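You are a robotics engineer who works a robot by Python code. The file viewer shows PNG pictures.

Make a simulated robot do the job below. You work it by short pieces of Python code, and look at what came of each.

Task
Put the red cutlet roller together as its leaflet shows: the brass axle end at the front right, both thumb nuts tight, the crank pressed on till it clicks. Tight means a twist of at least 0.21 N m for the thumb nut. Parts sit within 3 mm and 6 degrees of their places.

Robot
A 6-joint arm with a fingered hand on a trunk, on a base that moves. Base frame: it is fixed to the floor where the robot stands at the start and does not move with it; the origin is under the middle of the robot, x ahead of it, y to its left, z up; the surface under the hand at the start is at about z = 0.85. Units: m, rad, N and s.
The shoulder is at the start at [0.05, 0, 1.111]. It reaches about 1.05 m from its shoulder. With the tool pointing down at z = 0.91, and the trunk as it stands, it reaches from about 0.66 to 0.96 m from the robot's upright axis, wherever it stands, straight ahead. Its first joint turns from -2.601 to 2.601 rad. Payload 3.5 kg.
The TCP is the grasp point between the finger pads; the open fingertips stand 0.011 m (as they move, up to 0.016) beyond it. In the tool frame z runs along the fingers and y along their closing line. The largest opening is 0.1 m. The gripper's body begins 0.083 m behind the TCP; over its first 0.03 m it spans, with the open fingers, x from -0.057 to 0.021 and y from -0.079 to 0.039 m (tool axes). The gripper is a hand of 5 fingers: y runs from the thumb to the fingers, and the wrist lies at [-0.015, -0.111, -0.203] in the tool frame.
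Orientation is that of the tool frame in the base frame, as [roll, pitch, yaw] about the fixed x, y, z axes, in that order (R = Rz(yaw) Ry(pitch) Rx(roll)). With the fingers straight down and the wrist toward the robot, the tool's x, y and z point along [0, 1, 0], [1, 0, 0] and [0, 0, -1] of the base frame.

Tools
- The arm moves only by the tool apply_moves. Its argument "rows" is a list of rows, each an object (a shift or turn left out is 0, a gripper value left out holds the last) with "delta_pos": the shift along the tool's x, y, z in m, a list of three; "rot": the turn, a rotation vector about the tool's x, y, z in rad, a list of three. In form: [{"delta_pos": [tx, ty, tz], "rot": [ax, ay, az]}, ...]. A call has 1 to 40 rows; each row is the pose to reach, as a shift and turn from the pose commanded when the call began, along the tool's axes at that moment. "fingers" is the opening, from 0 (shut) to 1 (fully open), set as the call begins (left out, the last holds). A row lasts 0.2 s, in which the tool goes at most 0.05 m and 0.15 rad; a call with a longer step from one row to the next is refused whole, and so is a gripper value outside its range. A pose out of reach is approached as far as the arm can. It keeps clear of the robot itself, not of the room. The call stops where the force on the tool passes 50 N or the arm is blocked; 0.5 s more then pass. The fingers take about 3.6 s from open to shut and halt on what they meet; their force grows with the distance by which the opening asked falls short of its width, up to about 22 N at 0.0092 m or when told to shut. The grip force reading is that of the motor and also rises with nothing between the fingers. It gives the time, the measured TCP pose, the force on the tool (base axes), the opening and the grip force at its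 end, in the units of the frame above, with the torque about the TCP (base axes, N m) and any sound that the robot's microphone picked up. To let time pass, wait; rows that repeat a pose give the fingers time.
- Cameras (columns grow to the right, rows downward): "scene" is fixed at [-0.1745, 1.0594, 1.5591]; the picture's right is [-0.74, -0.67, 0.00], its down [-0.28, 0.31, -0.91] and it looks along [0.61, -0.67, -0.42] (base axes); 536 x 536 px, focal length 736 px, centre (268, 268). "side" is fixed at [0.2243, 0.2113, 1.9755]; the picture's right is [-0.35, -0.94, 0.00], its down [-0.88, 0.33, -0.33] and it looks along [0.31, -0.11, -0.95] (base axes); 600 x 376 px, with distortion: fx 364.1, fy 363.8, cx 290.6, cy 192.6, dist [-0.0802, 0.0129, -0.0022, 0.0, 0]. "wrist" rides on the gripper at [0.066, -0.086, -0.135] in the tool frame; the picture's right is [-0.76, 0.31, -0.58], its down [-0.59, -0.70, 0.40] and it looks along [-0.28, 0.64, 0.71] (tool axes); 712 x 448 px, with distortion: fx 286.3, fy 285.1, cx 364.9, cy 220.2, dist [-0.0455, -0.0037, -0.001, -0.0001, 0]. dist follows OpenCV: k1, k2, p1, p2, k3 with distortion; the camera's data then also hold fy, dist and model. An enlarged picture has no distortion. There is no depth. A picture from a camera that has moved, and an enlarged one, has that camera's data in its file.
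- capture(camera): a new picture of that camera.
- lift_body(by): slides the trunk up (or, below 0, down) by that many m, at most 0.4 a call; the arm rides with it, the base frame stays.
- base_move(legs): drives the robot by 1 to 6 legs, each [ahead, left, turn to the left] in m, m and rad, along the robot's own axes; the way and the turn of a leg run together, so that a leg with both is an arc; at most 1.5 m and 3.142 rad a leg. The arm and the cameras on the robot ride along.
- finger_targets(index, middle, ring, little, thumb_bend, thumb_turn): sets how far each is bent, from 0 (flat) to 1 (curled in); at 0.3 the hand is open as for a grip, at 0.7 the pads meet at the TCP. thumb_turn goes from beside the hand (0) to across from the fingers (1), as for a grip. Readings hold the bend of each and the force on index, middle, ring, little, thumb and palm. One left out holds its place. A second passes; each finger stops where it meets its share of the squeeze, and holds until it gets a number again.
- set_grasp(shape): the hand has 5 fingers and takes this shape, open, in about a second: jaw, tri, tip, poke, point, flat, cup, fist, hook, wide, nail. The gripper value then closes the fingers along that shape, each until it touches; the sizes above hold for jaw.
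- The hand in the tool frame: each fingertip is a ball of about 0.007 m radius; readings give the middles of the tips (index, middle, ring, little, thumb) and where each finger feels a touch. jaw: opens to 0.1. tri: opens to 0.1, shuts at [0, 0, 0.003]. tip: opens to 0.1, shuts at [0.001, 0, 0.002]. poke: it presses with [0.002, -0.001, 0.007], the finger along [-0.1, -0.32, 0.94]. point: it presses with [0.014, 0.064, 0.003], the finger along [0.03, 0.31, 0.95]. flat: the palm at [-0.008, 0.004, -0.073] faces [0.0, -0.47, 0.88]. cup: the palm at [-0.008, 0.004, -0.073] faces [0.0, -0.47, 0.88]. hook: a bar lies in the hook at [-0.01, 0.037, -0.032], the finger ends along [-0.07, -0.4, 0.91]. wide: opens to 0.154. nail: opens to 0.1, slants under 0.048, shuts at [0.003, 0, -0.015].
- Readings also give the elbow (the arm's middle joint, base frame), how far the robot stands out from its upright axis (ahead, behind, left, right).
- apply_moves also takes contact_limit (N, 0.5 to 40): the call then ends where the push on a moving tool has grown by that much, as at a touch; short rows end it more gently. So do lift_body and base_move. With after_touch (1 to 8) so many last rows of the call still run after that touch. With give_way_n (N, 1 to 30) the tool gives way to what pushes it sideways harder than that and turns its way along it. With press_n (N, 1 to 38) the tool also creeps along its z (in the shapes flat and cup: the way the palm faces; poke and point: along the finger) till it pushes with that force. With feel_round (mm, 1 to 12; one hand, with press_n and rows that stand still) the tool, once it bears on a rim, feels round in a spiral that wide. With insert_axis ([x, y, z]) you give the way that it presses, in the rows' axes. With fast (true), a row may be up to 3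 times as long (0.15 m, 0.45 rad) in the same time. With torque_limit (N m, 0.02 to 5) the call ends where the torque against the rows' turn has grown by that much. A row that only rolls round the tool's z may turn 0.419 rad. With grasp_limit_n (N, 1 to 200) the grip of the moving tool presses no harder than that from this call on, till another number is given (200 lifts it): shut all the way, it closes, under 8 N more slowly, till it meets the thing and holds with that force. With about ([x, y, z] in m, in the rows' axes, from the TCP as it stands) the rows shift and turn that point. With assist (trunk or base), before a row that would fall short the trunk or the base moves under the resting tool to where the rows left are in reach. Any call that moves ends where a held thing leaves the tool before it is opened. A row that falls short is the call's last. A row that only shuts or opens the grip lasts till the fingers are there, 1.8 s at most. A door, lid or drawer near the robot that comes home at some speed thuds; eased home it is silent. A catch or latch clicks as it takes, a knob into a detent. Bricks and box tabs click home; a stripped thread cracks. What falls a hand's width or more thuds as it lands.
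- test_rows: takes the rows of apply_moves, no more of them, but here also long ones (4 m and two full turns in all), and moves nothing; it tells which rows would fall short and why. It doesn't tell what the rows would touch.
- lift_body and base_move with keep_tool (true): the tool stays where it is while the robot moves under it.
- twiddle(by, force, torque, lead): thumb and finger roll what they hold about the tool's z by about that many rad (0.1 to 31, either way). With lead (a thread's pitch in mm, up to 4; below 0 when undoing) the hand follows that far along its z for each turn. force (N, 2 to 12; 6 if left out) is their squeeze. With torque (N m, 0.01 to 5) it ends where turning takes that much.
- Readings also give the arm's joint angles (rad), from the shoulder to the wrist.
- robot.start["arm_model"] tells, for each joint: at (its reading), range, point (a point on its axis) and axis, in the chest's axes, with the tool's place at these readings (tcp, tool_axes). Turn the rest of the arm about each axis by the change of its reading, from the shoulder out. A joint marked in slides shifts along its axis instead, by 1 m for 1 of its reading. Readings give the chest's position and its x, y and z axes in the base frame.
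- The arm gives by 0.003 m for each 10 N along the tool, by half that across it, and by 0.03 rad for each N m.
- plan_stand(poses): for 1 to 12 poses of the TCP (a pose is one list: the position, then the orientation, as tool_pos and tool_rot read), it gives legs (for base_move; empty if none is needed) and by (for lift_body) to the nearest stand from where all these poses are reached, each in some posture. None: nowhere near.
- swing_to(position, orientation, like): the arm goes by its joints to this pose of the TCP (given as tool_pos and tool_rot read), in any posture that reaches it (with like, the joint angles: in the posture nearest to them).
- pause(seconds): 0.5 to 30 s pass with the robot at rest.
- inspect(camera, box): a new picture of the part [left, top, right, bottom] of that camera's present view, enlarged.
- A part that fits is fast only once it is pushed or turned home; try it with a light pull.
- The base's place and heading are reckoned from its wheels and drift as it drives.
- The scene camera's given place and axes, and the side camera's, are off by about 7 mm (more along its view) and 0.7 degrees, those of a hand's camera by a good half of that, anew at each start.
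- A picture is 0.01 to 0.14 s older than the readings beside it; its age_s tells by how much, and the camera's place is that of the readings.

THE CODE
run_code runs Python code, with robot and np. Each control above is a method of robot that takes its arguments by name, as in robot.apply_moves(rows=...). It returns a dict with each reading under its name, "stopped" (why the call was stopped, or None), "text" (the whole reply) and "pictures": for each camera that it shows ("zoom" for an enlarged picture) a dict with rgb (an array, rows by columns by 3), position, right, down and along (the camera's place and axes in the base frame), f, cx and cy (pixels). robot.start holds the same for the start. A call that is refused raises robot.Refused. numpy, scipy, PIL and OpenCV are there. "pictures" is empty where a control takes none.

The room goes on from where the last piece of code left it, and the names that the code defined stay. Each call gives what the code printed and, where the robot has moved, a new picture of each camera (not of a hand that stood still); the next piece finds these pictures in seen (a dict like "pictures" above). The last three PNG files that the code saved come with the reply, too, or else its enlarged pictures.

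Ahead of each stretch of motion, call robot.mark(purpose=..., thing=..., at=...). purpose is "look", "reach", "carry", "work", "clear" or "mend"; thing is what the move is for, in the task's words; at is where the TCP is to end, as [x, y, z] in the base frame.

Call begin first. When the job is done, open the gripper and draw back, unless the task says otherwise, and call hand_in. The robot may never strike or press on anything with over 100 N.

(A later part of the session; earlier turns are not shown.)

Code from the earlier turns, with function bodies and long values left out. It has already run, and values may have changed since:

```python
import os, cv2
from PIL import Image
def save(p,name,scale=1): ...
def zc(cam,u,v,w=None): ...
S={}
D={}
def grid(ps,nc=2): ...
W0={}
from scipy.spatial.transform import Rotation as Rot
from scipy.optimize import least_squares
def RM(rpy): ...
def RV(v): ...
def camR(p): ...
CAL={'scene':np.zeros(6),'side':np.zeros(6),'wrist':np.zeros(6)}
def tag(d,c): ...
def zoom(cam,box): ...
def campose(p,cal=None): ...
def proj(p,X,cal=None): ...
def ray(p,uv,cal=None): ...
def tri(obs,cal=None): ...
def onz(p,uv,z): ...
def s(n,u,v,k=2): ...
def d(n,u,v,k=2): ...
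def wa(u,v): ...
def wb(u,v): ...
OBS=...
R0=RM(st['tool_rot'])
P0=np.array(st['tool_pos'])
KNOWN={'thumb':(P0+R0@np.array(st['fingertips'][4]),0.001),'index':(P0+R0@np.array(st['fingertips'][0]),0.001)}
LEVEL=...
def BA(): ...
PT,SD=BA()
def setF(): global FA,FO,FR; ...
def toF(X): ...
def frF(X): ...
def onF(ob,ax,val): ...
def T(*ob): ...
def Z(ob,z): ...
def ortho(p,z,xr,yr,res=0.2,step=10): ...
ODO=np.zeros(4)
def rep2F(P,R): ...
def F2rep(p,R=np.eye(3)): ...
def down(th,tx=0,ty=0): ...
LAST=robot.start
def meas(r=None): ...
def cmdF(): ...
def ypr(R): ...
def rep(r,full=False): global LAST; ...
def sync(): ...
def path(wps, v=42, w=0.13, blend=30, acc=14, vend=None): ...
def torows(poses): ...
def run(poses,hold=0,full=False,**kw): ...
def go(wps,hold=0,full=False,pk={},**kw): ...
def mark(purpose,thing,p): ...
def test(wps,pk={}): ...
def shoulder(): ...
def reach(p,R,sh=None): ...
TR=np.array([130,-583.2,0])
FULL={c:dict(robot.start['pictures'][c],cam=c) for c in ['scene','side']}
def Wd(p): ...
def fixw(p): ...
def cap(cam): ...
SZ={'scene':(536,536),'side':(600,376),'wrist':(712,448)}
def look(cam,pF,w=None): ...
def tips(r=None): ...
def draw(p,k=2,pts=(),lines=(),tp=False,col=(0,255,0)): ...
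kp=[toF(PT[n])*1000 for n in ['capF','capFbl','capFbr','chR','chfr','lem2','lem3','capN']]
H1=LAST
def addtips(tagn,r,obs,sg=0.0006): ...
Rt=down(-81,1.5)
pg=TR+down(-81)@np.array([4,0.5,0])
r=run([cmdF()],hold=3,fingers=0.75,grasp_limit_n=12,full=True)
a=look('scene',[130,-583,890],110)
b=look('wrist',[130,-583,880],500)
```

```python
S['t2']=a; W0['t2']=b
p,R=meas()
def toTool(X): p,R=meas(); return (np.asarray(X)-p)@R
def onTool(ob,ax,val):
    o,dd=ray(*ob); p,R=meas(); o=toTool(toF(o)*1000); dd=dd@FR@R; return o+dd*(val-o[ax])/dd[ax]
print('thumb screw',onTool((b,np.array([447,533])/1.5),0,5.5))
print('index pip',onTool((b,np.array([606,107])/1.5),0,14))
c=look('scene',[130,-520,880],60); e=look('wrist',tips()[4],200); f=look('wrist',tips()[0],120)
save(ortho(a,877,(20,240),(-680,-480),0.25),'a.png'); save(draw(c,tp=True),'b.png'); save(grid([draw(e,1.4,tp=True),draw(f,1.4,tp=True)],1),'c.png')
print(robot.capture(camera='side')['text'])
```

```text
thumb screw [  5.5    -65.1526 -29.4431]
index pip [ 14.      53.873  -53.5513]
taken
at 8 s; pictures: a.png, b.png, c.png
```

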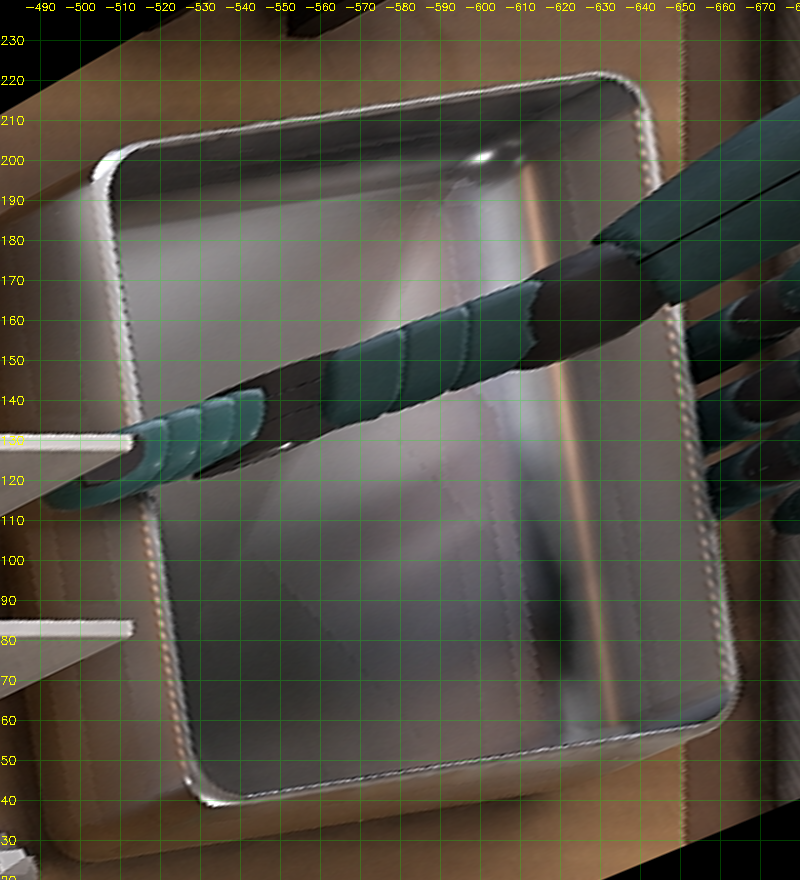

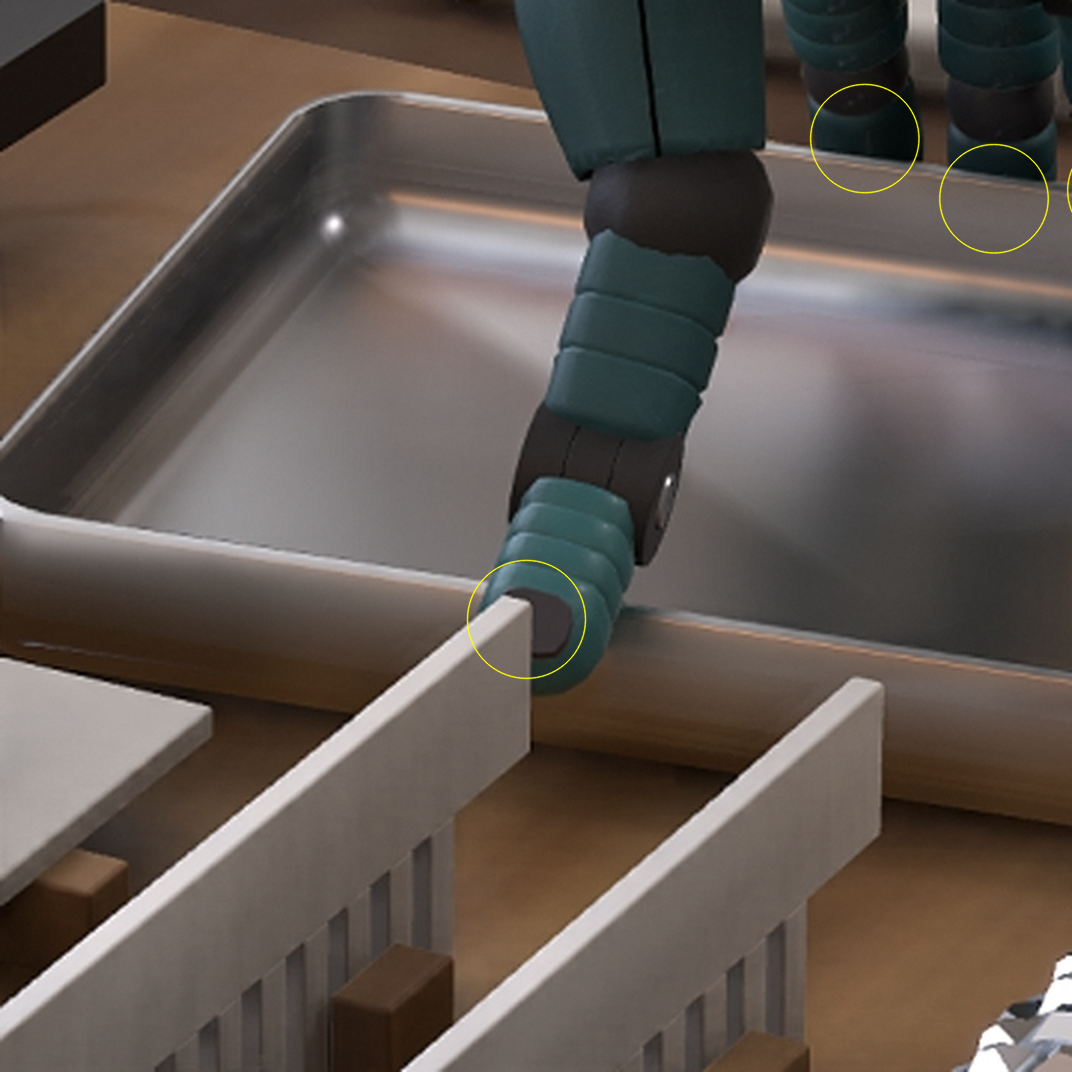

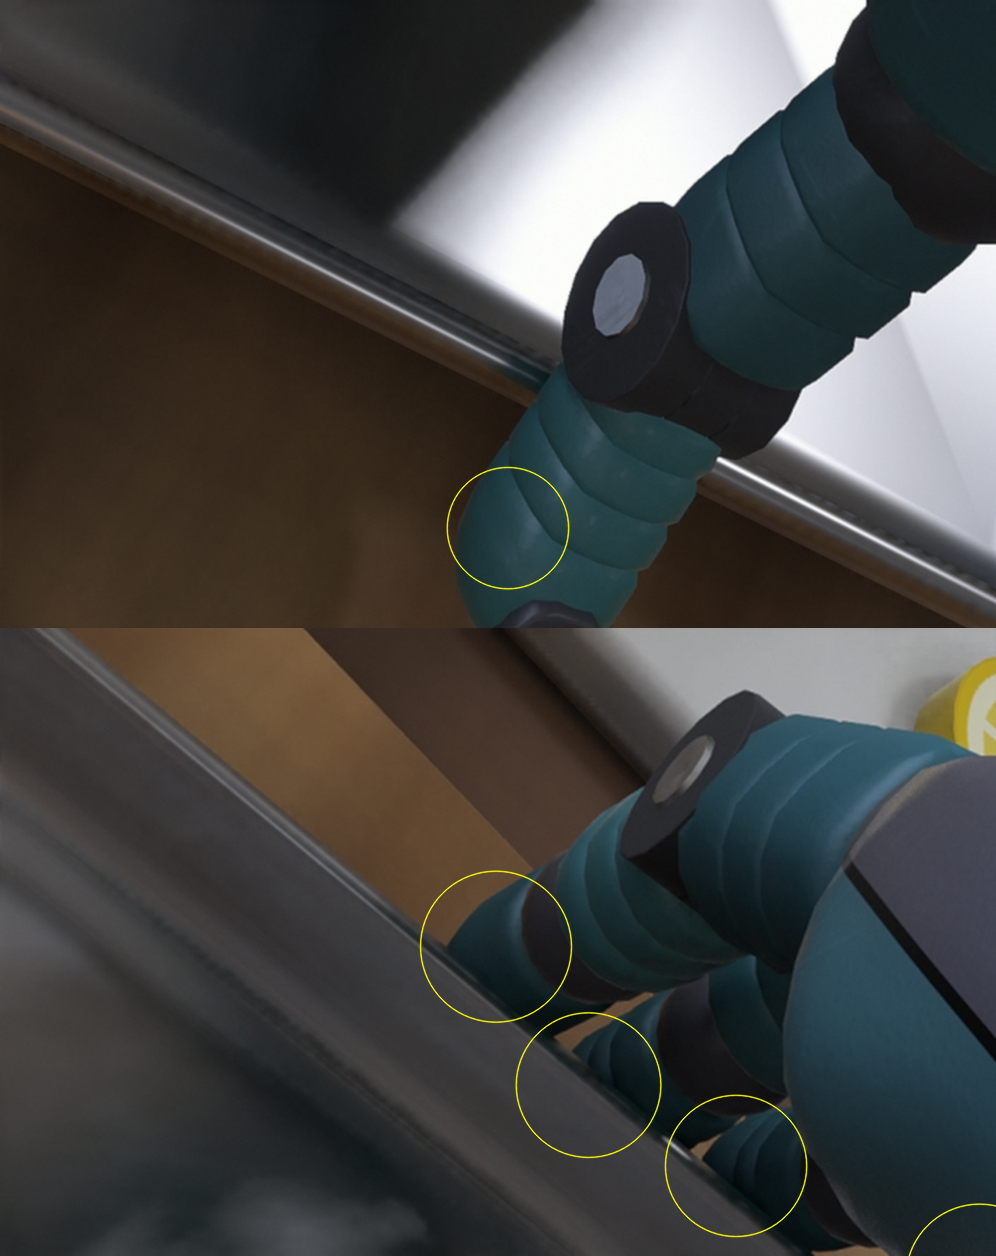

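```python
Rt=down(-81,7.5); rimc=np.array([130,-583.0,877.5]); pg=rimc-Rt@np.array([-4,8.5,-17.0]); print(pg)
mark('mend','tray',pg)
r=rep(robot.finger_targets(index=0.01,middle=0.05,ring=0.02)); print(r['fingertips'])
r=go([(pg,Rt)],contact_limit=6); print(tips())
r=rep(robot.finger_targets(index=0.3,middle=0.3,ring=0.3,thumb_bend=0.4)); print(r['fingertips'],r['bend']); print(tips())
a=look('scene',[130,-583,890],110); b=look('wrist',[130,-583,880],500)
save(draw(a,tp=True),'a.png');save(draw(b,1.5),'b.png')
```

```text
[ 132.2853 -571.8591  861.7549]
t 9.4 stop: None | F pos [ 134.9 -582.7  865.1] ypr [-81.16   1.75  -0.  ] | force [0.8 0.7 3.1] tq [0.191 0.03  0.01 ] open 0.1615 grip 1.3 [0.1, 0.0, 0.0, 0.0, 2.6, 0.0]
    {'mean force': [0.04, 0.04, 3.81], 'touch': [None, None, None, None, [-0.0012, -0.0722, -0.0125]]}
[[0.0104, 0.091, -0.0276], [-0.0106, 0.0853, -0.0127], [-0.031, 0.0909, -0.0245], [-0.0444, 0.0652, -0.0283], [-0.0015, -0.0851, -0.0143]]
t 10.5 stop: None | F pos [ 132.5 -572.1  862.3] ypr [-81.11   7.08  -0.06] | force [ 0.3 -0.5  2.1] tq [-0.041 -0.001  0.02 ] open 0.1584 grip 0.7 [0.1, 1.1, 0.0, 0.1, 0.0, 0.1]
    {'touch': [None, [-0.011, 0.0752, -0.0268], None, None, None], "joints allow a turn about the tool's z of": [1.222, -3.142]}
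[[ 157.235  -662.0891  876.5622]
 [ 135.7951 -664.224   864.4398]
 [ 115.3769 -668.8692  873.5535]
 [  99.2008 -646.2979  882.3908]
 [ 119.3169 -492.8578  884.3674]]
t 11.8 stop: None | F pos [ 133.6 -572.2  866.9] ypr [-81.2    6.79  -0.29] | force [ 1.9 -0.9  8.6] tq [-0.088  0.111 -0.12 ] open 0.1449 grip 7.9 [1.9, 2.7, 4.4, 0.0, 6.9, 0.0]
    {'mean force': [1.13, -0.88, 4.56], 'touch': [[0.0083, 0.072, -0.0233], [-0.0116, 0.0725, -0.0227], [-0.0307, 0.0728, -0.0232], None, [-0.0139, -0.0661, -0.0063]]}
[[0.0082, 0.0835, -0.0173], [-0.0114, 0.0867, -0.0093], [-0.0292, 0.0852, -0.017], [-0.0444, 0.0652, -0.0283], [-0.0154, -0.074, -0.0048]] [0.09, 0.11, 0.08, 0.15, 0.12, 1.0]
[[ 154.7908 -654.8854  874.1581]
 [ 135.7255 -660.1078  865.9338]
 [ 118.0868 -662.2652  873.8461]
 [ 100.2886 -646.2876  887.5088]
 [ 107.2448 -502.5087  880.4984]]
at 12 s; pictures: scene, wrist, side, a.png, b.png
```

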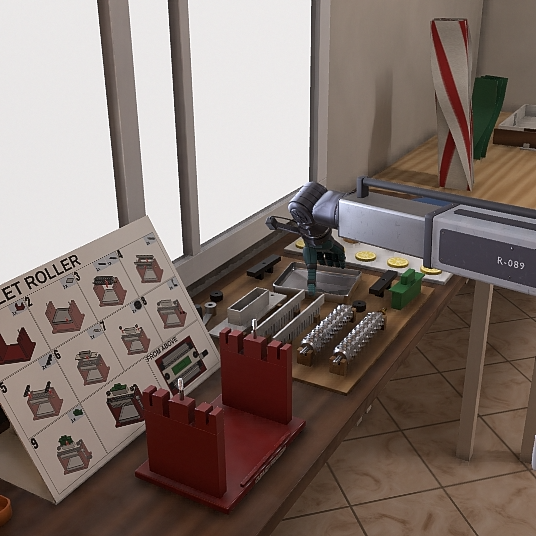

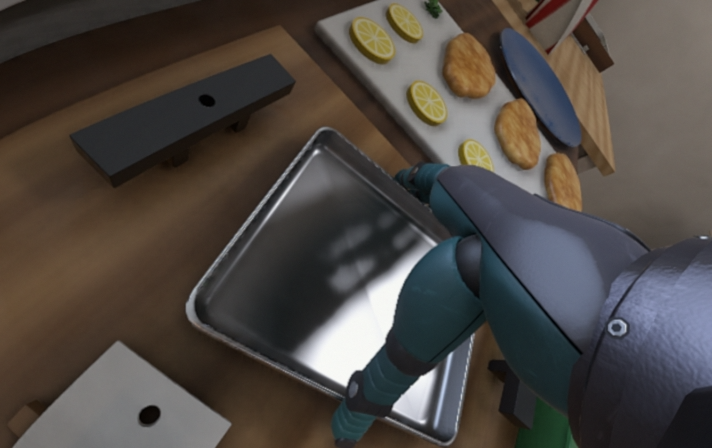

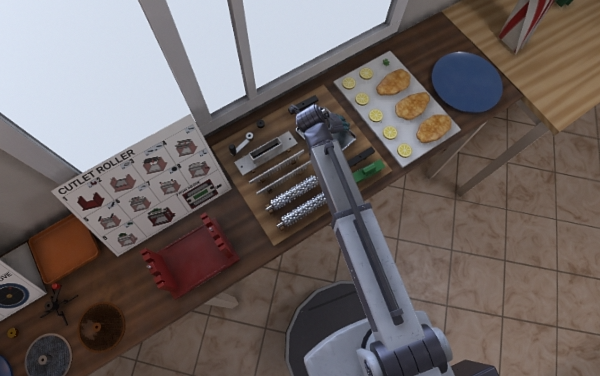

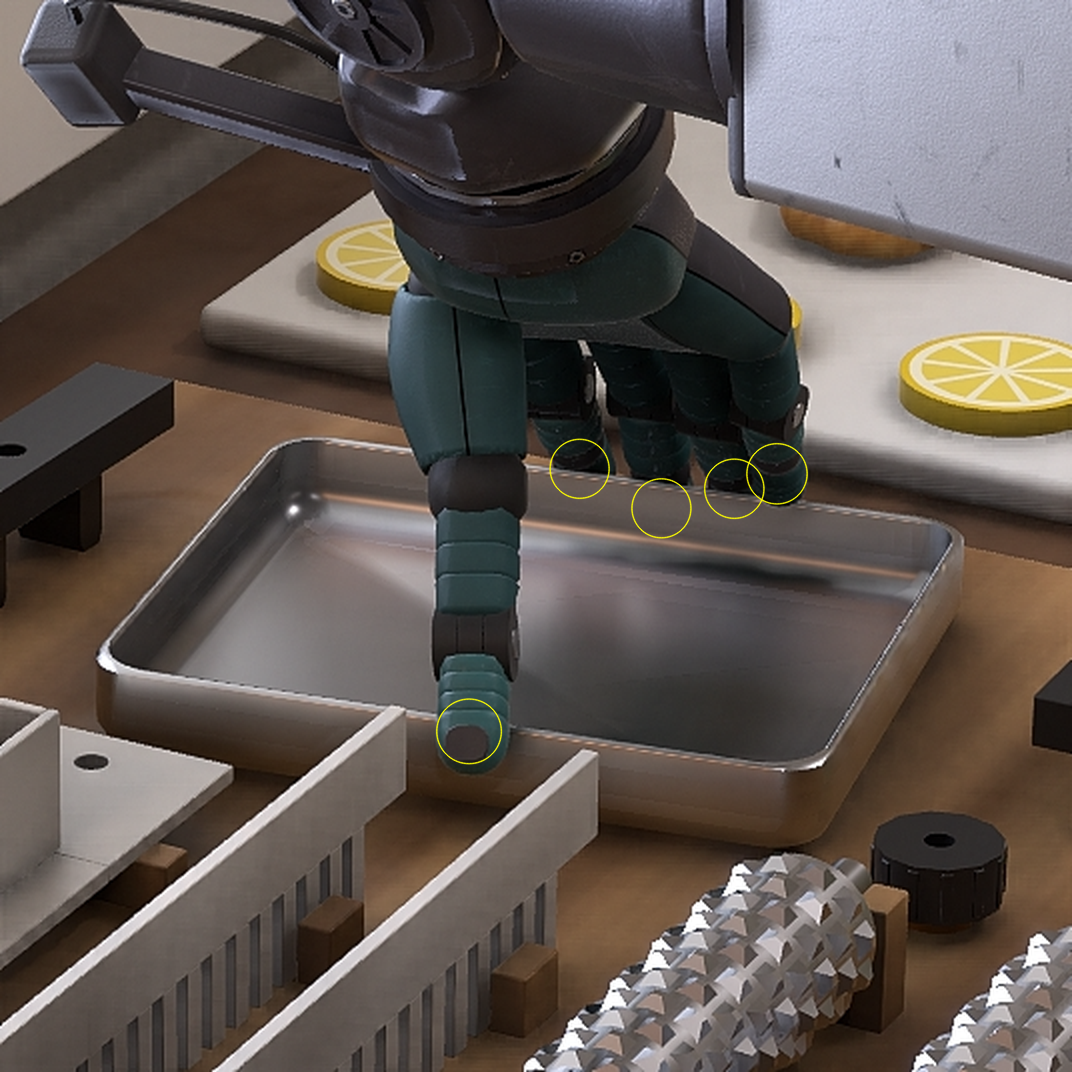

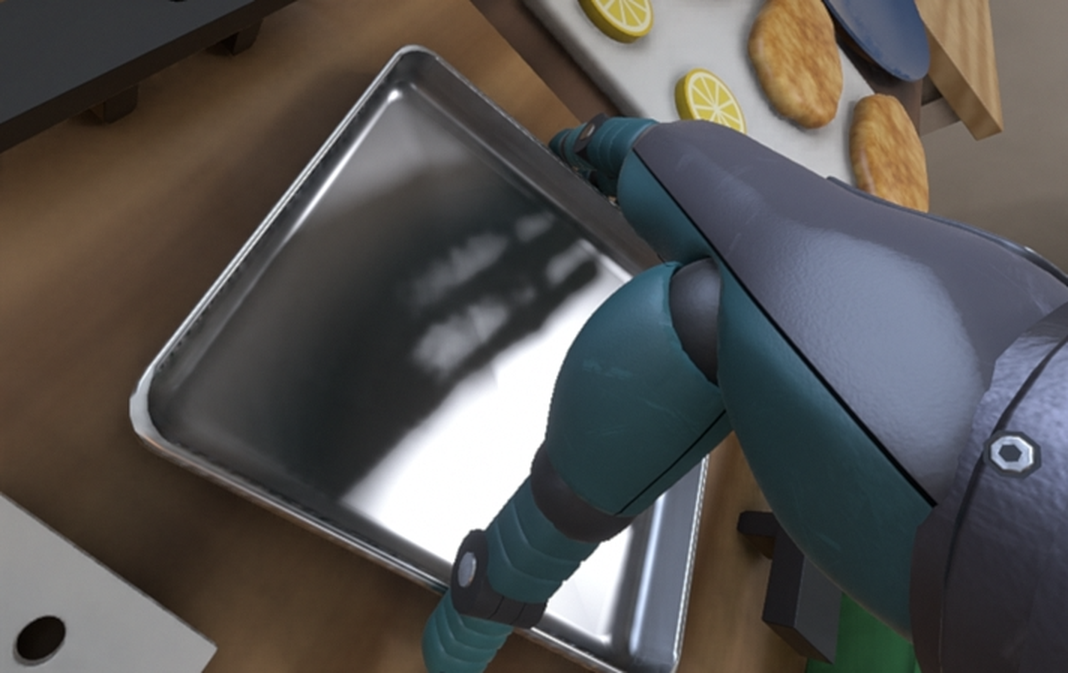

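```python
mark('carry','tray',[0,0,872])
p,R=cmdF()
r=go([(p+[0,0,22],None)],pk=dict(acc=4)); print(r['fingertips'],r['bend']); print(tips())
a=look('scene',[130,-583,900],110); b=look('wrist',[130,-583,890],500)
save(draw(a,tp=True),'a.png');save(draw(b,1.5),'b.png')
```

```text
t 12.9 stop: stopped in row 4: the held thing left the tool; the commanded pose is now the measured one | F pos [ 133.1 -571.   883.9] ypr [-81.03   7.14  -0.29] | force [-0.3 -0.9 -0.7] tq [-0.017  0.014  0.   ] open 0.1325 grip 0.2 [0.0, 0.5, 0.1, 0.0, 0.0, 0.0]
    {'touch': [None, [-0.0107, 0.0738, -0.005], None, None, None], "joints allow a turn about the tool's z of": [1.047, -2.269], 'stopped in row 4': 'the held thing left the tool; the commanded pose is now the measured one'}
[[0.0079, 0.0813, -0.0153], [-0.0106, 0.0805, -0.0057], [-0.0277, 0.0789, -0.0107], [-0.0444, 0.0652, -0.0283], [-0.0212, -0.0632, -0.001]] [0.12, 0.15, 0.13, 0.15, 0.24, 1.0]
[[ 153.9066 -651.2869  888.9386]
 [ 135.2774 -652.2294  879.6051]
 [ 118.2628 -653.9491  884.8506]
 [ 100.0773 -645.2837  904.0999]
 [ 102.4509 -512.4757  892.852 ]]
at 13 s; pictures: scene, wrist, side, a.png, b.png
```

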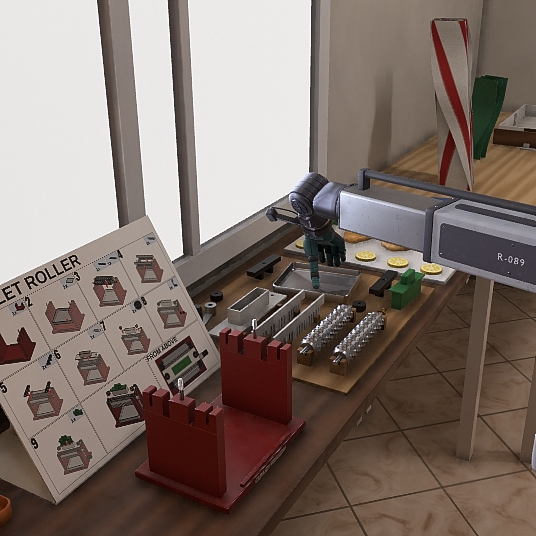

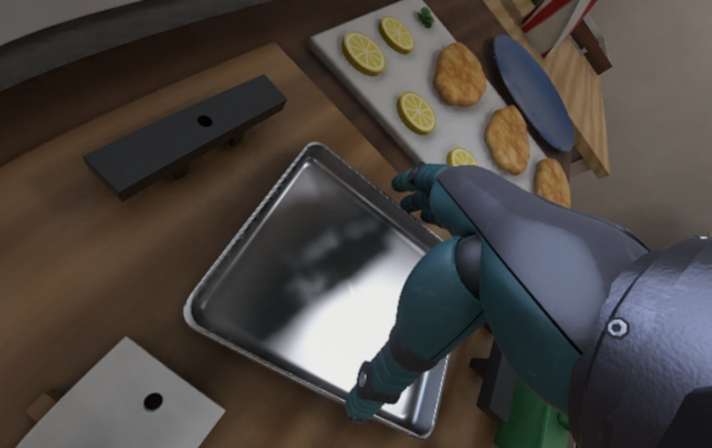

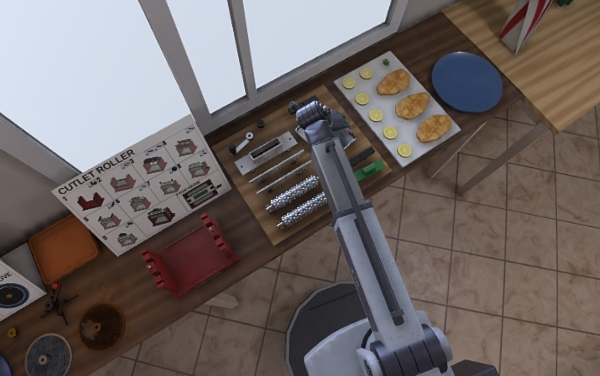

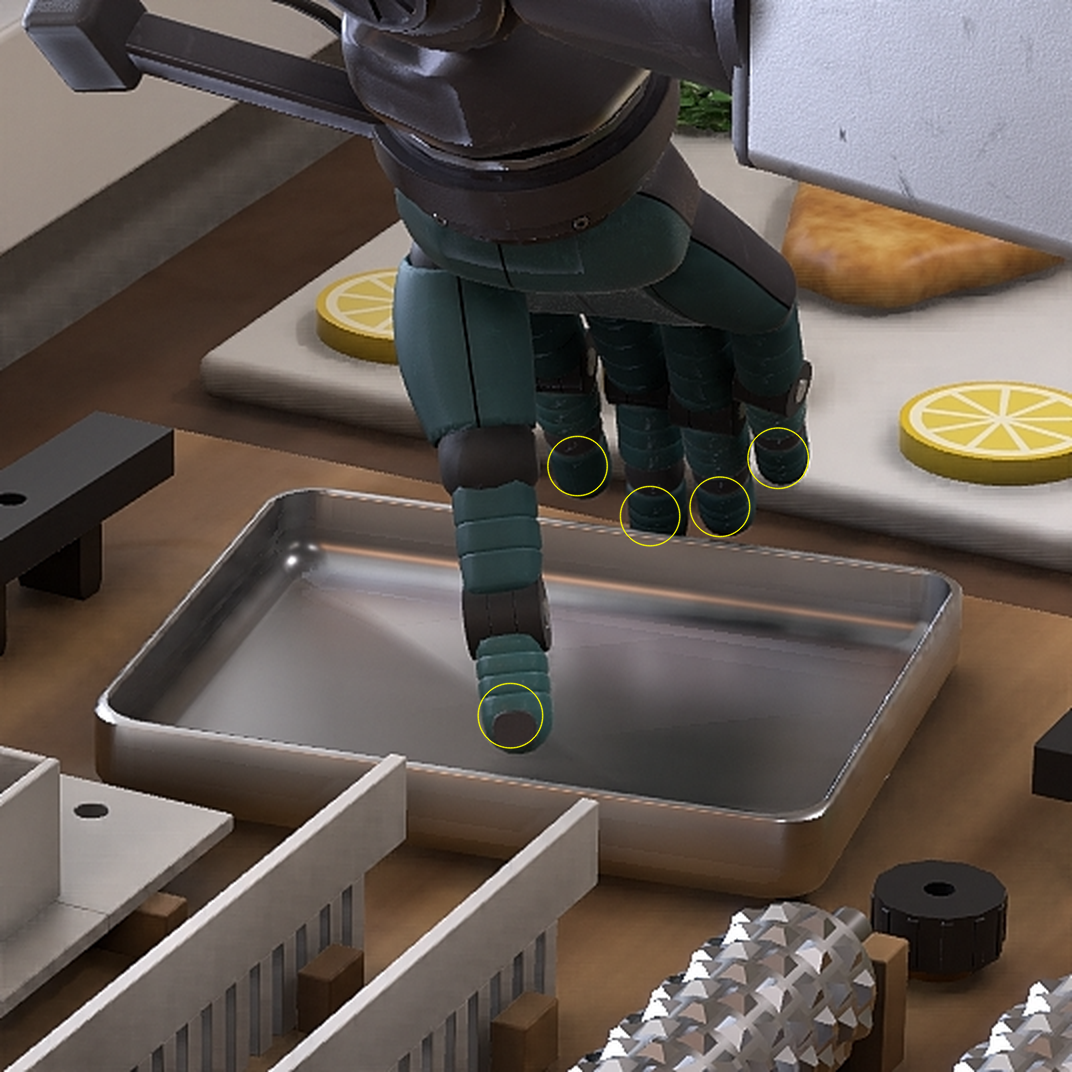

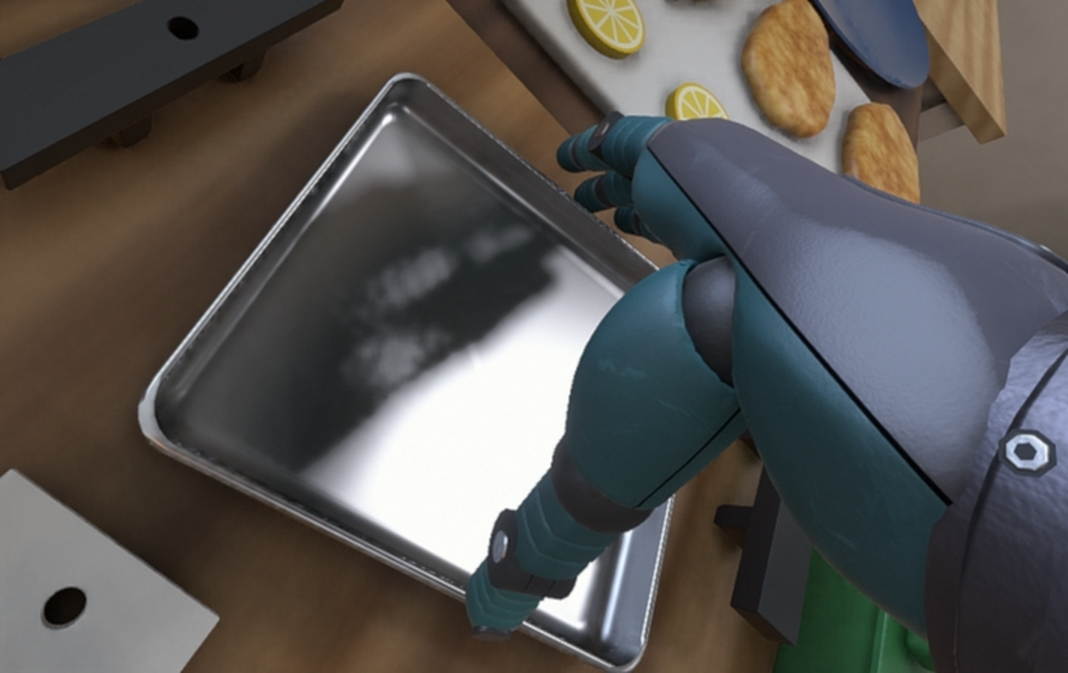

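```python
TR=np.array([129,-581.3,0]); Rt=down(-81,-13)
pg=TR+down(-81)@np.array([21,-67.3,0]); print(pg)
mark('mend','tray',pg+[0,0,872])
p,R=cmdF()
r=go([(p+[0,0,28],None),(pg+[0,0,918],Rt),(pg+[0,0,903],None)],fingers=15/154,pk=dict(v=10,w=0.045,blend=12,vend=4),grasp_limit_n=200); print(r['fingertips'],r['bend']); print(tips())
a=look('scene',[130,-560,900],120); b=look('wrist',[130,-540,890],500)
save(draw(a,tp=True),'a.png');save(draw(b,1.5,tp=True),'b.png');save(ortho(a,877,(20,240),(-680,-480),0.25),'c.png')
```

```text
[ 139.2134 -511.5435    0.    ]
t 16.8 stop: None | F pos [ 139.1 -512.   904.5] ypr [-81.02 -12.87   0.12] | force [-0.  -0.5  0.2] tq [ 0.041  0.001 -0.05 ] open 0.0261 grip 0.1 [0.1, 0.0, 0.1, 0.1, 0.1, 0.1]
    {"joints allow a turn about the tool's z of": [1.222, -3.665]}
[[0.0056, 0.0142, 0.0029], [-0.0115, 0.0345, 0.0039], [-0.028, 0.0152, 0.0008], [-0.043, 0.0169, -0.0107], [0.0, -0.015, 0.0028]] [0.65, 0.49, 0.63, 0.63, 0.65, 1.0]
[[ 146.8926 -525.4286  904.8465]
 [ 133.131  -547.8737  908.3584]
 [ 113.7823 -531.1925  907.0493]
 [  98.803  -532.6526  918.609 ]
 [ 136.9126 -498.1663  898.4297]]
at 17 s; pictures: scene, wrist, side, a.png, b.png, c.png
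```

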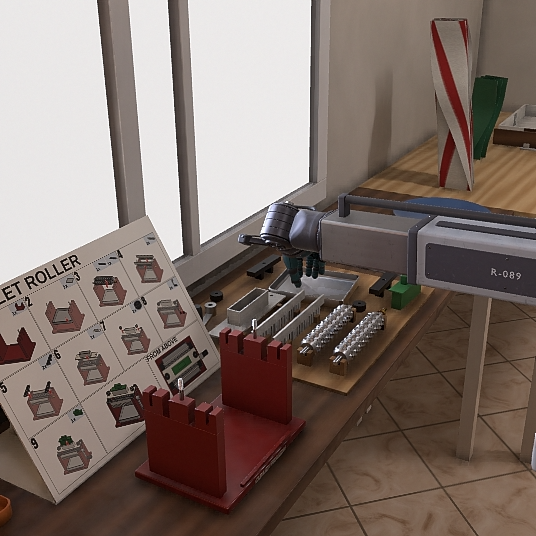

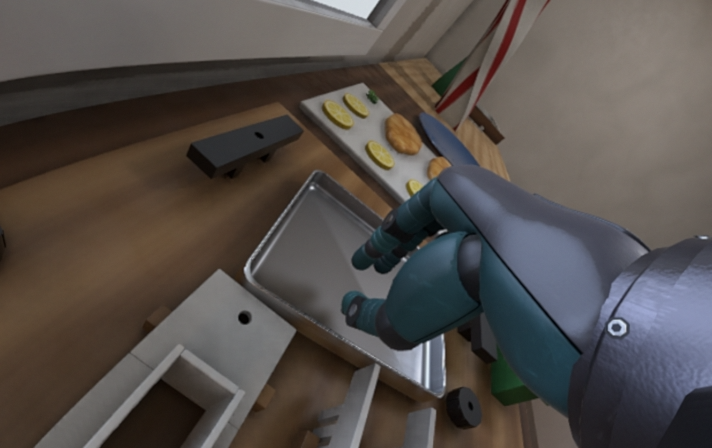

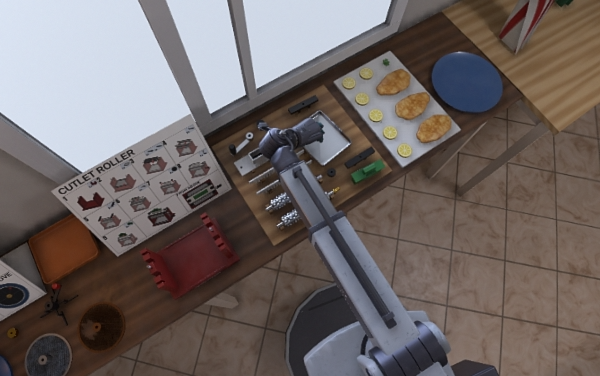

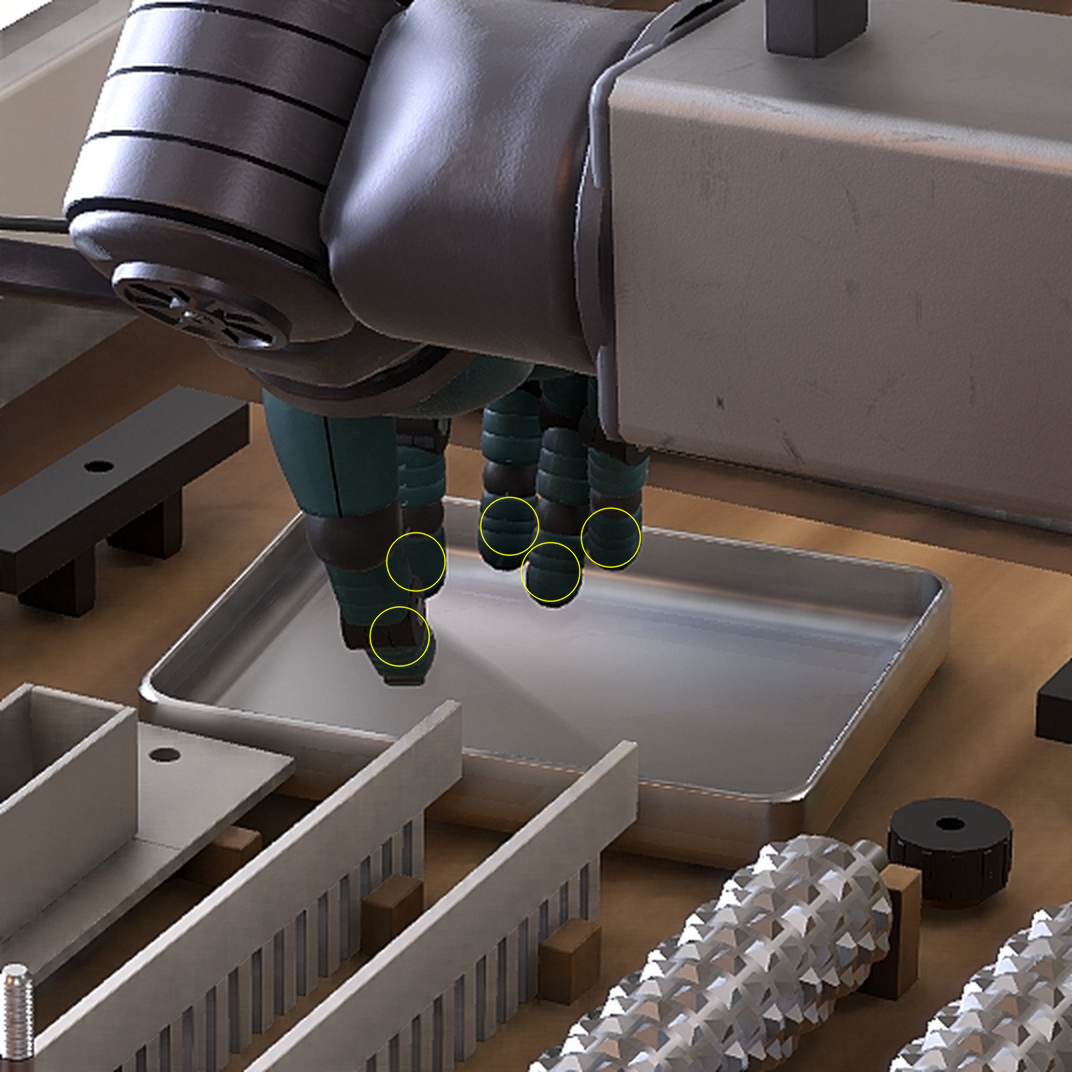

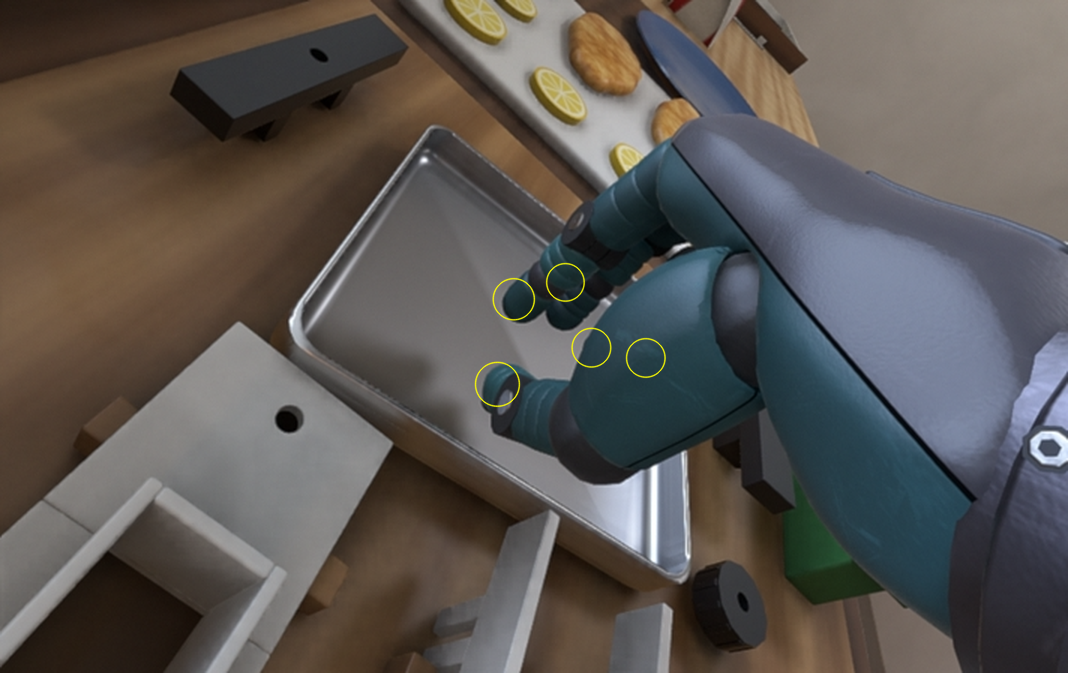

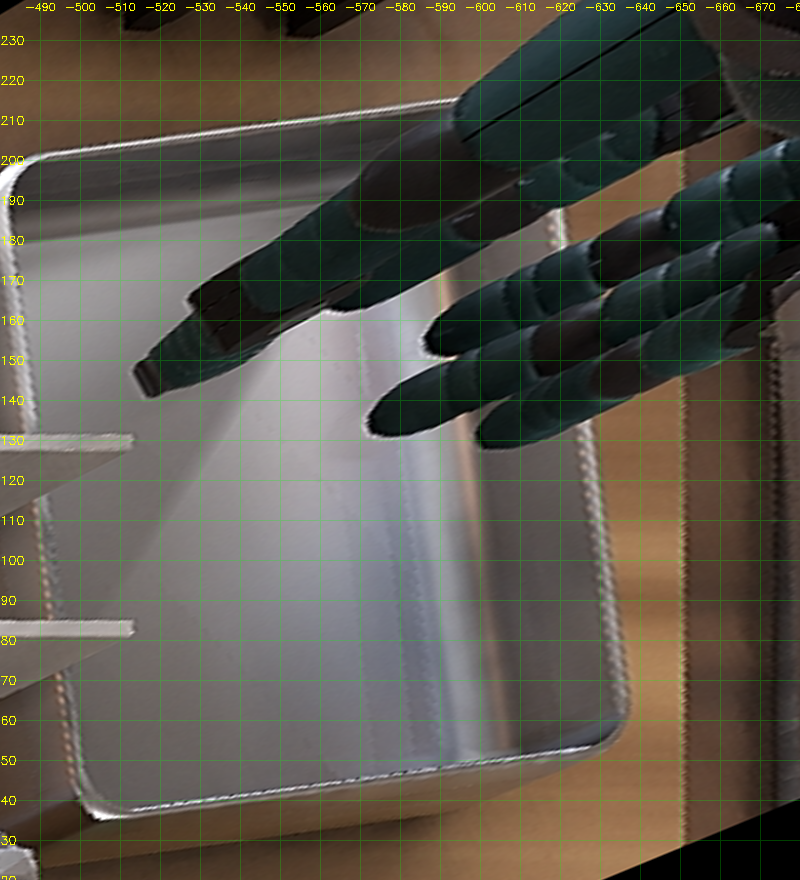

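```python
c=look('side',[130,-560,880],120); e=look('side',[180,-330,880],110)
kp=[toF(PT[n])*1000 for n in ['chR','chfr','bxfl','bxbl','bxfr','bxbr','cbR','cfR','cfL','capF','hub']]+[[180.2,-275.7,871.8]]
save(ortho(c,877,(20,240),(-660,-460),0.25),'a.png'); save(ortho(b,877,(20,240),(-660,-460),0.25),'b.png'); save(draw(look('scene',[180,-400,880],100),2,kp),'c.png')
```

```text
at 17 s; pictures: a.png, b.png, c.png
```

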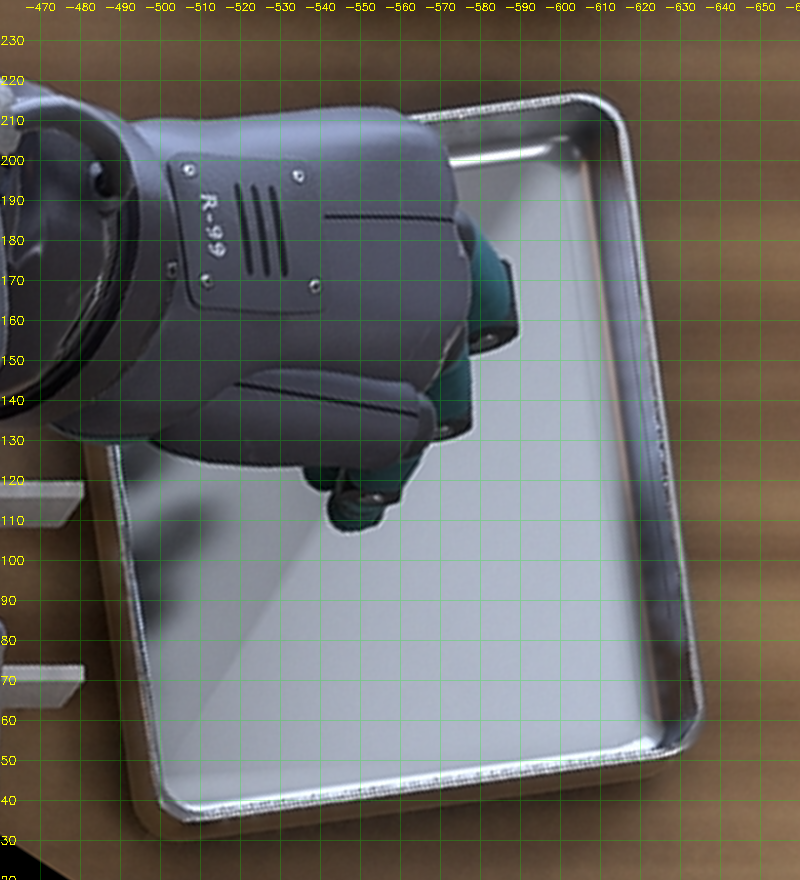

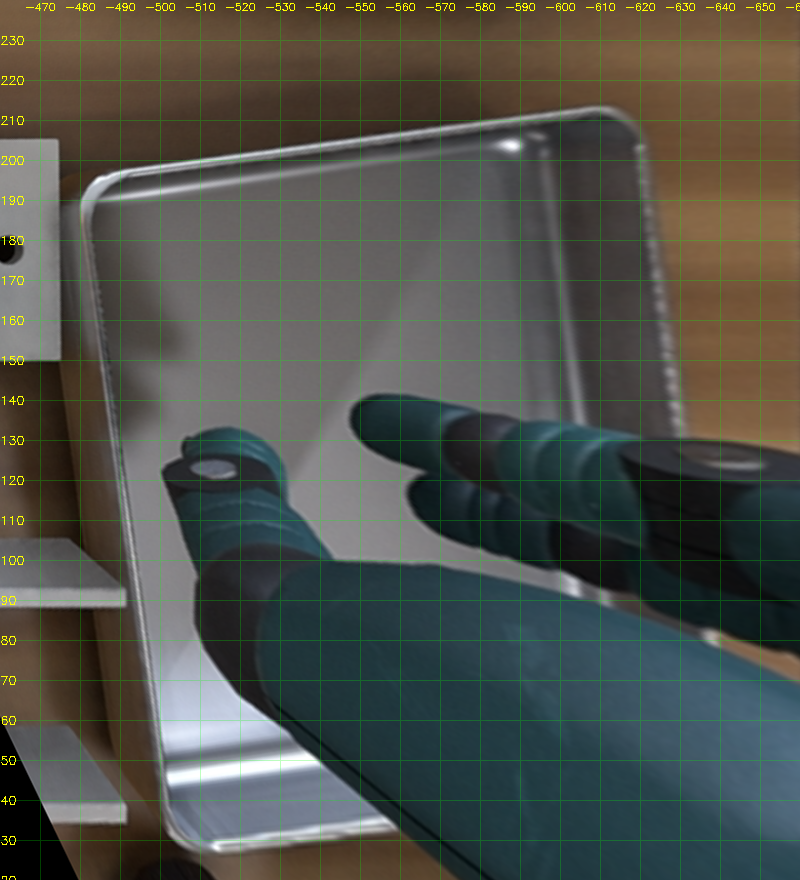

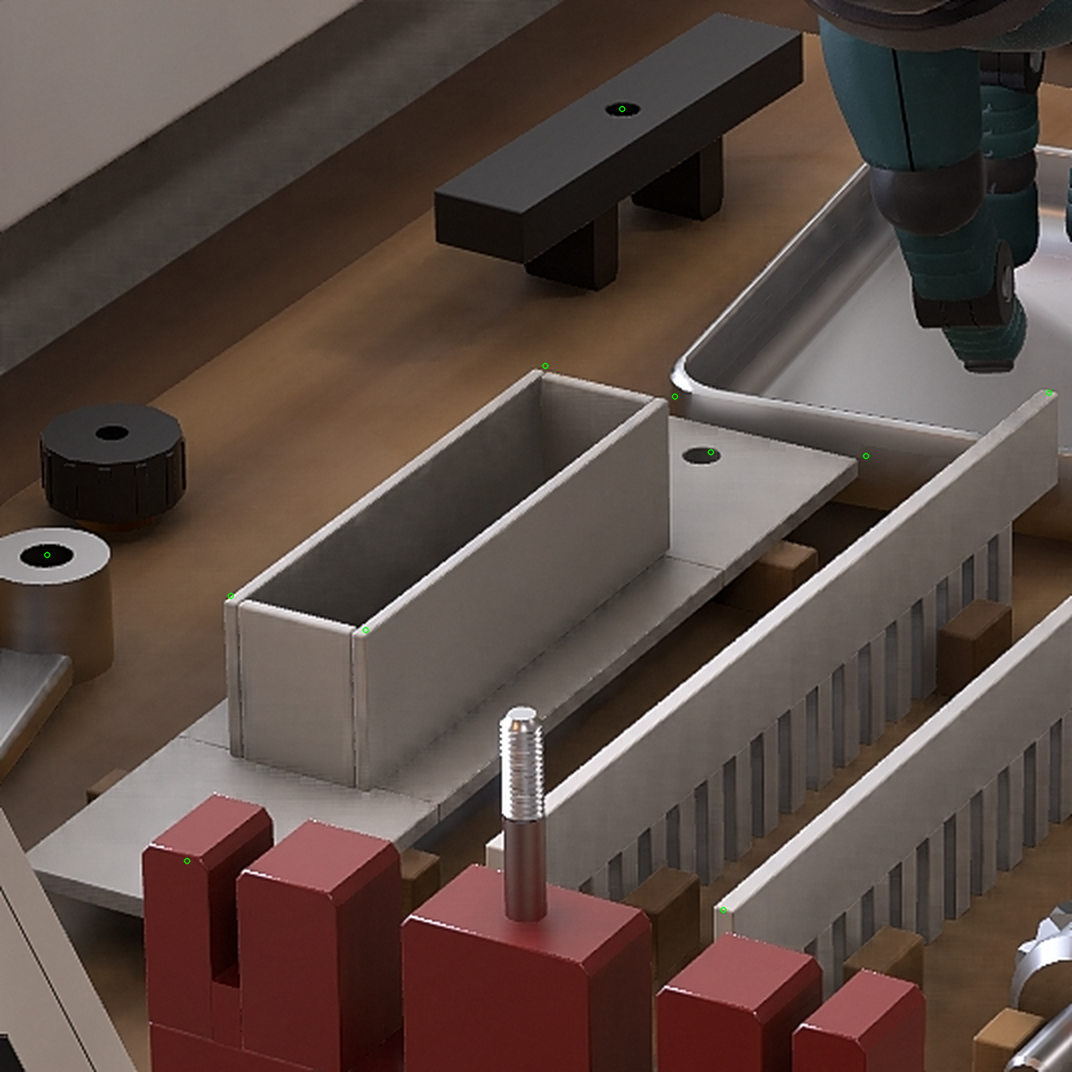

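```python
H2=LAST; W0['h2']=b; D['h2']=c; S['h2']=a
POSE={'h0':robot.start,'h1':H1,'h2':H2}
for k in ['a','b']: W0[k]['pose']='h0'
for k in ['h1a','h1b']: W0[k]['pose']='h1'
b['pose']='h2'
for n,uv in dict(capF=(318,55),cbR=(551,512),cfR=(664,606),nutN=(742,602),lem2=(558,95),capFbl=(181,68),capFbr=(376,15)).items(): OBS[n].append((b,np.array(uv)/1.5))
def fromortho(p,u,v,z,xr,yr,res): return (p,proj(p,Wd([xr[1]-v*res,yr[1]-u*res,z])))
fo=lambda u,v: fromortho(c,u,v,877,(20,240),(-660,-460),.25)
HOBS={'ws1':[('h0',)+o for o in OBS.pop('ws1')]+[('h2',b,np.array([1048,447])/1.5)],
 'ws2':[('h0',)+o for o in OBS.pop('ws2')],
 'pA':[('h0',)+d('hand',543,198),('h1',)+d('h1',737,226),('h2',)+fo(298,175)],
 'pB':[('h0',)+d('hand',628,171),('h1',)+d('h1',803,290),('h2',)+fo(314,285)],
 'pC':[('h0',)+d('hand',643,219),('h2',)+fo(189,169)],
 'pD':[('h1',)+d('h1',739,306),('h2',)+fo(207,281)]}
TIPOBS=[('h0',4,o) for o in OBS.pop('thumb')]+[('h0',0,o) for o in OBS.pop('index')]
for i in range(5): TIPOBS+=[('h1',i,o) for o in OBS.pop('h1_%d'%i)]
KNOWN.clear()
HP={'ws1':[.012,-.059,-.128],'ws2':[0,-.037,-.144],'pA':[0,-.005,-.115],'pB':[-.025,-.005,-.115],'pC':[0,-.03,-.125],'pD':[-.025,-.03,-.125]}
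STAND={}; ODOS={0:np.zeros(4)}
def BA2(verbose=True):
    names=list(OBS); ix={n:i for i,n in enumerate(names)}; hn=list(HOBS); pn=list(POSE); cams=['scene','side','wrist']; sn=[k for k in ODOS if k]
    x0=np.r_[np.concatenate([CAL[c] for c in cams]),np.zeros(6*len(pn)),np.ravel([ODOS[k] for k in sn]),np.ravel([HP[h] for h in hn]),np.ravel([PT[n] if n in PT else tri(OBS[n])[0] for n in names])]
    TP={k:(np.array(r['tool_pos']),RM(r['tool_rot'])) for k,r in POSE.items()}
    def unpack(x):
        cal={c:x[6*i:6*i+6] for i,c in enumerate(cams)}; k=18
        dp={n:x[k+6*i:k+6*i+6] for i,n in enumerate(pn)}; k+=6*len(pn)
        od={n:x[k+4*i:k+4*i+4] for i,n in enumerate(sn)}; od[0]=np.zeros(4); k+=4*len(sn)
        hp={n:x[k+3*i:k+3*i+3] for i,n in enumerate(hn)}; k+=3*len(hn)
        return cal,dp,od,hp,x[k:].reshape(-1,3)
    def res(x,out=None):
        cal,dp,od,hp,X=unpack(x); r=[]; TT={}
        for k,(P,R) in TP.items():
            o=od[STAND.get(k,0)]; Q=RV([0,0,o[3]]); TT[k]=(Q@P+o[:3]+dp[k][:3],Q@R@RV(dp[k][3:]))
        CP={c:campose(FULL[c],cal) for c in FULL}; wo=WMO+WMR@cal['wrist'][:3]; wR=WMR@RV(cal['wrist'][3:])
        def pr(p,Xw):
            if p['cam']=='wrist': P,R=TT[p['pose']]; o,Rc=P+R@wo,R@wR
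            else: o,Rc=CP[p['cam']]
            q=(Xw-o)@Rc; return np.array([p['f']*q[0]/q[2]+p['cx'],p['f']*q[1]/q[2]+p['cy']])
        def add(n,e,sg):
            r.extend(e/sg)
            if out is not None: out.append((n,round(float(np.linalg.norm(e)),1)))
        for n in names:
            for p,uv in OBS[n]: add(n+':'+p['cam']+p.get('pose',''),pr(p,X[ix[n]])-uv,.6 if p['cam']!='wrist' else .9)
        for h in hn:
            for k,p,uv in HOBS[h]: add(h+':'+p['cam']+k,pr(p,TT[k][0]+TT[k][1]@hp[h])-uv,.6)
            r.extend((hp[h]-HP[h])/.03)
        for k,i,(p,uv) in TIPOBS: add('tip%d:'%i+p['cam']+k,pr(p,TT[k][0]+TT[k][1]@np.array(POSE[k]['fingertips'][i]))-uv,2.5)
        for c in cams: r.extend(cal[c]/((.55 if c=='wrist' else 1)*np.array([.004,.004,.007,.007,.007,.007])))
        for k in pn: r.extend(dp[k]/np.array([.0005]*3+[.002]*3))
        for k in sn: r.extend(od[k]/np.array([.01,.01,.0003,.02]))
        for g in LEVEL:
            z=np.array([X[ix[n],2] for n in g]); r.extend((z-z.mean())/0.0002)
        return np.array(r)
    sol=least_squares(res,x0,loss='soft_l1',f_scale=2,x_scale=0.001,max_nfev=25)
    cal,dp,od,hp,X=unpack(sol.x); CAL.update(cal); HP.update(hp); ODOS.update(od); out=[]; res(sol.x,out)
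    old=dict(PT); PT.update({n:X[ix[n]] for n in names})
    if verbose:
        print(CAL); print({k:np.round(v*1000,1) for k,v in dp.items()}); print(od); print({k:np.round(v*1000,1) for k,v in hp.items()}); print([o for o in out if o[1]>1.3])
        for n in ['studL','studR','capF','capN','cfL','hub']: print(n,np.round((PT[n]-old[n])@FR*1000,1))
BA_w=robot.start['pictures']['wrist']; WMR=R0.T@camR(BA_w); WMO=R0.T@(np.array(BA_w['position'])-P0); print(WMO,WMR)
for k,p in [('h1',W0['h1a']),('h2',b)]:
    R=RM(POSE[k]['tool_rot']); print(R.T@(p['position']-POSE[k]['tool_pos']),Rot.from_matrix(WMR.T@R.T@camR(p)).as_rotvec())
BA2()
```

```text
[ 0.066  -0.086  -0.1362] [[-0.7559 -0.5903 -0.2832]
 [ 0.3071 -0.7017  0.6429]
 [-0.5782  0.399   0.7117]]
[ 0.0673 -0.0857 -0.1365] [-0.0031 -0.0001  0.0048]
[ 0.0646 -0.0856 -0.1347] [-0.0019 -0.0002  0.0016]
{'scene': array([ 0.0003,  0.0024,  0.01  ,  0.0132, -0.0045,  0.0094]), 'side': array([ 0.0035, -0.0012, -0.007 ,  0.0024, -0.0055, -0.0009]), 'wrist': array([-0.0016, -0.0037, -0.0103,  0.0104, -0.0014,  0.0068])}
{'h0': array([-0.3,  0.2, -0. , -1.1,  1.1, -0.9]), 'h1': array([0.9, 0.1, 0.4, 0.2, 0.1, 2.6]), 'h2': array([-0.2, -0.3, -1.1, -0.4,  0.1, -1. ])}
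{0: array([0., 0., 0., 0.])}
{'ws1': array([  13.6,  -58.8, -127.6]), 'ws2': array([   2. ,  -36.8, -143.9]), 'pA': array([  -1.4,   -0.7, -113.3]), 'pB': array([ -25.8,   -1. , -113.1]), 'pC': array([  -1.5,  -25.6, -131.6]), 'pD': array([ -25.5,  -25.2, -131.1])}
[('capFbl:wristh2', 1.4), ('lem2:wristh1', 1.8), ('lem2:wristh2', 1.7), ('tip4:sideh0', 3.6), ('tip0:sceneh0', 2.0), ('tip0:sideh0', 1.5), ('tip3:sideh1', 1.8)]
studL [-0.9  0.2  1. ]
studR [-0.8  0.6  0.9]
capF [-0.9  1.7  1.1]
capN [-0.3  1.4  1. ]
cfL [-0.7  1.   1.1]
hub [-1.   1.2  1.1]
at 17 s; pictures: none, as the robot has not moved
```

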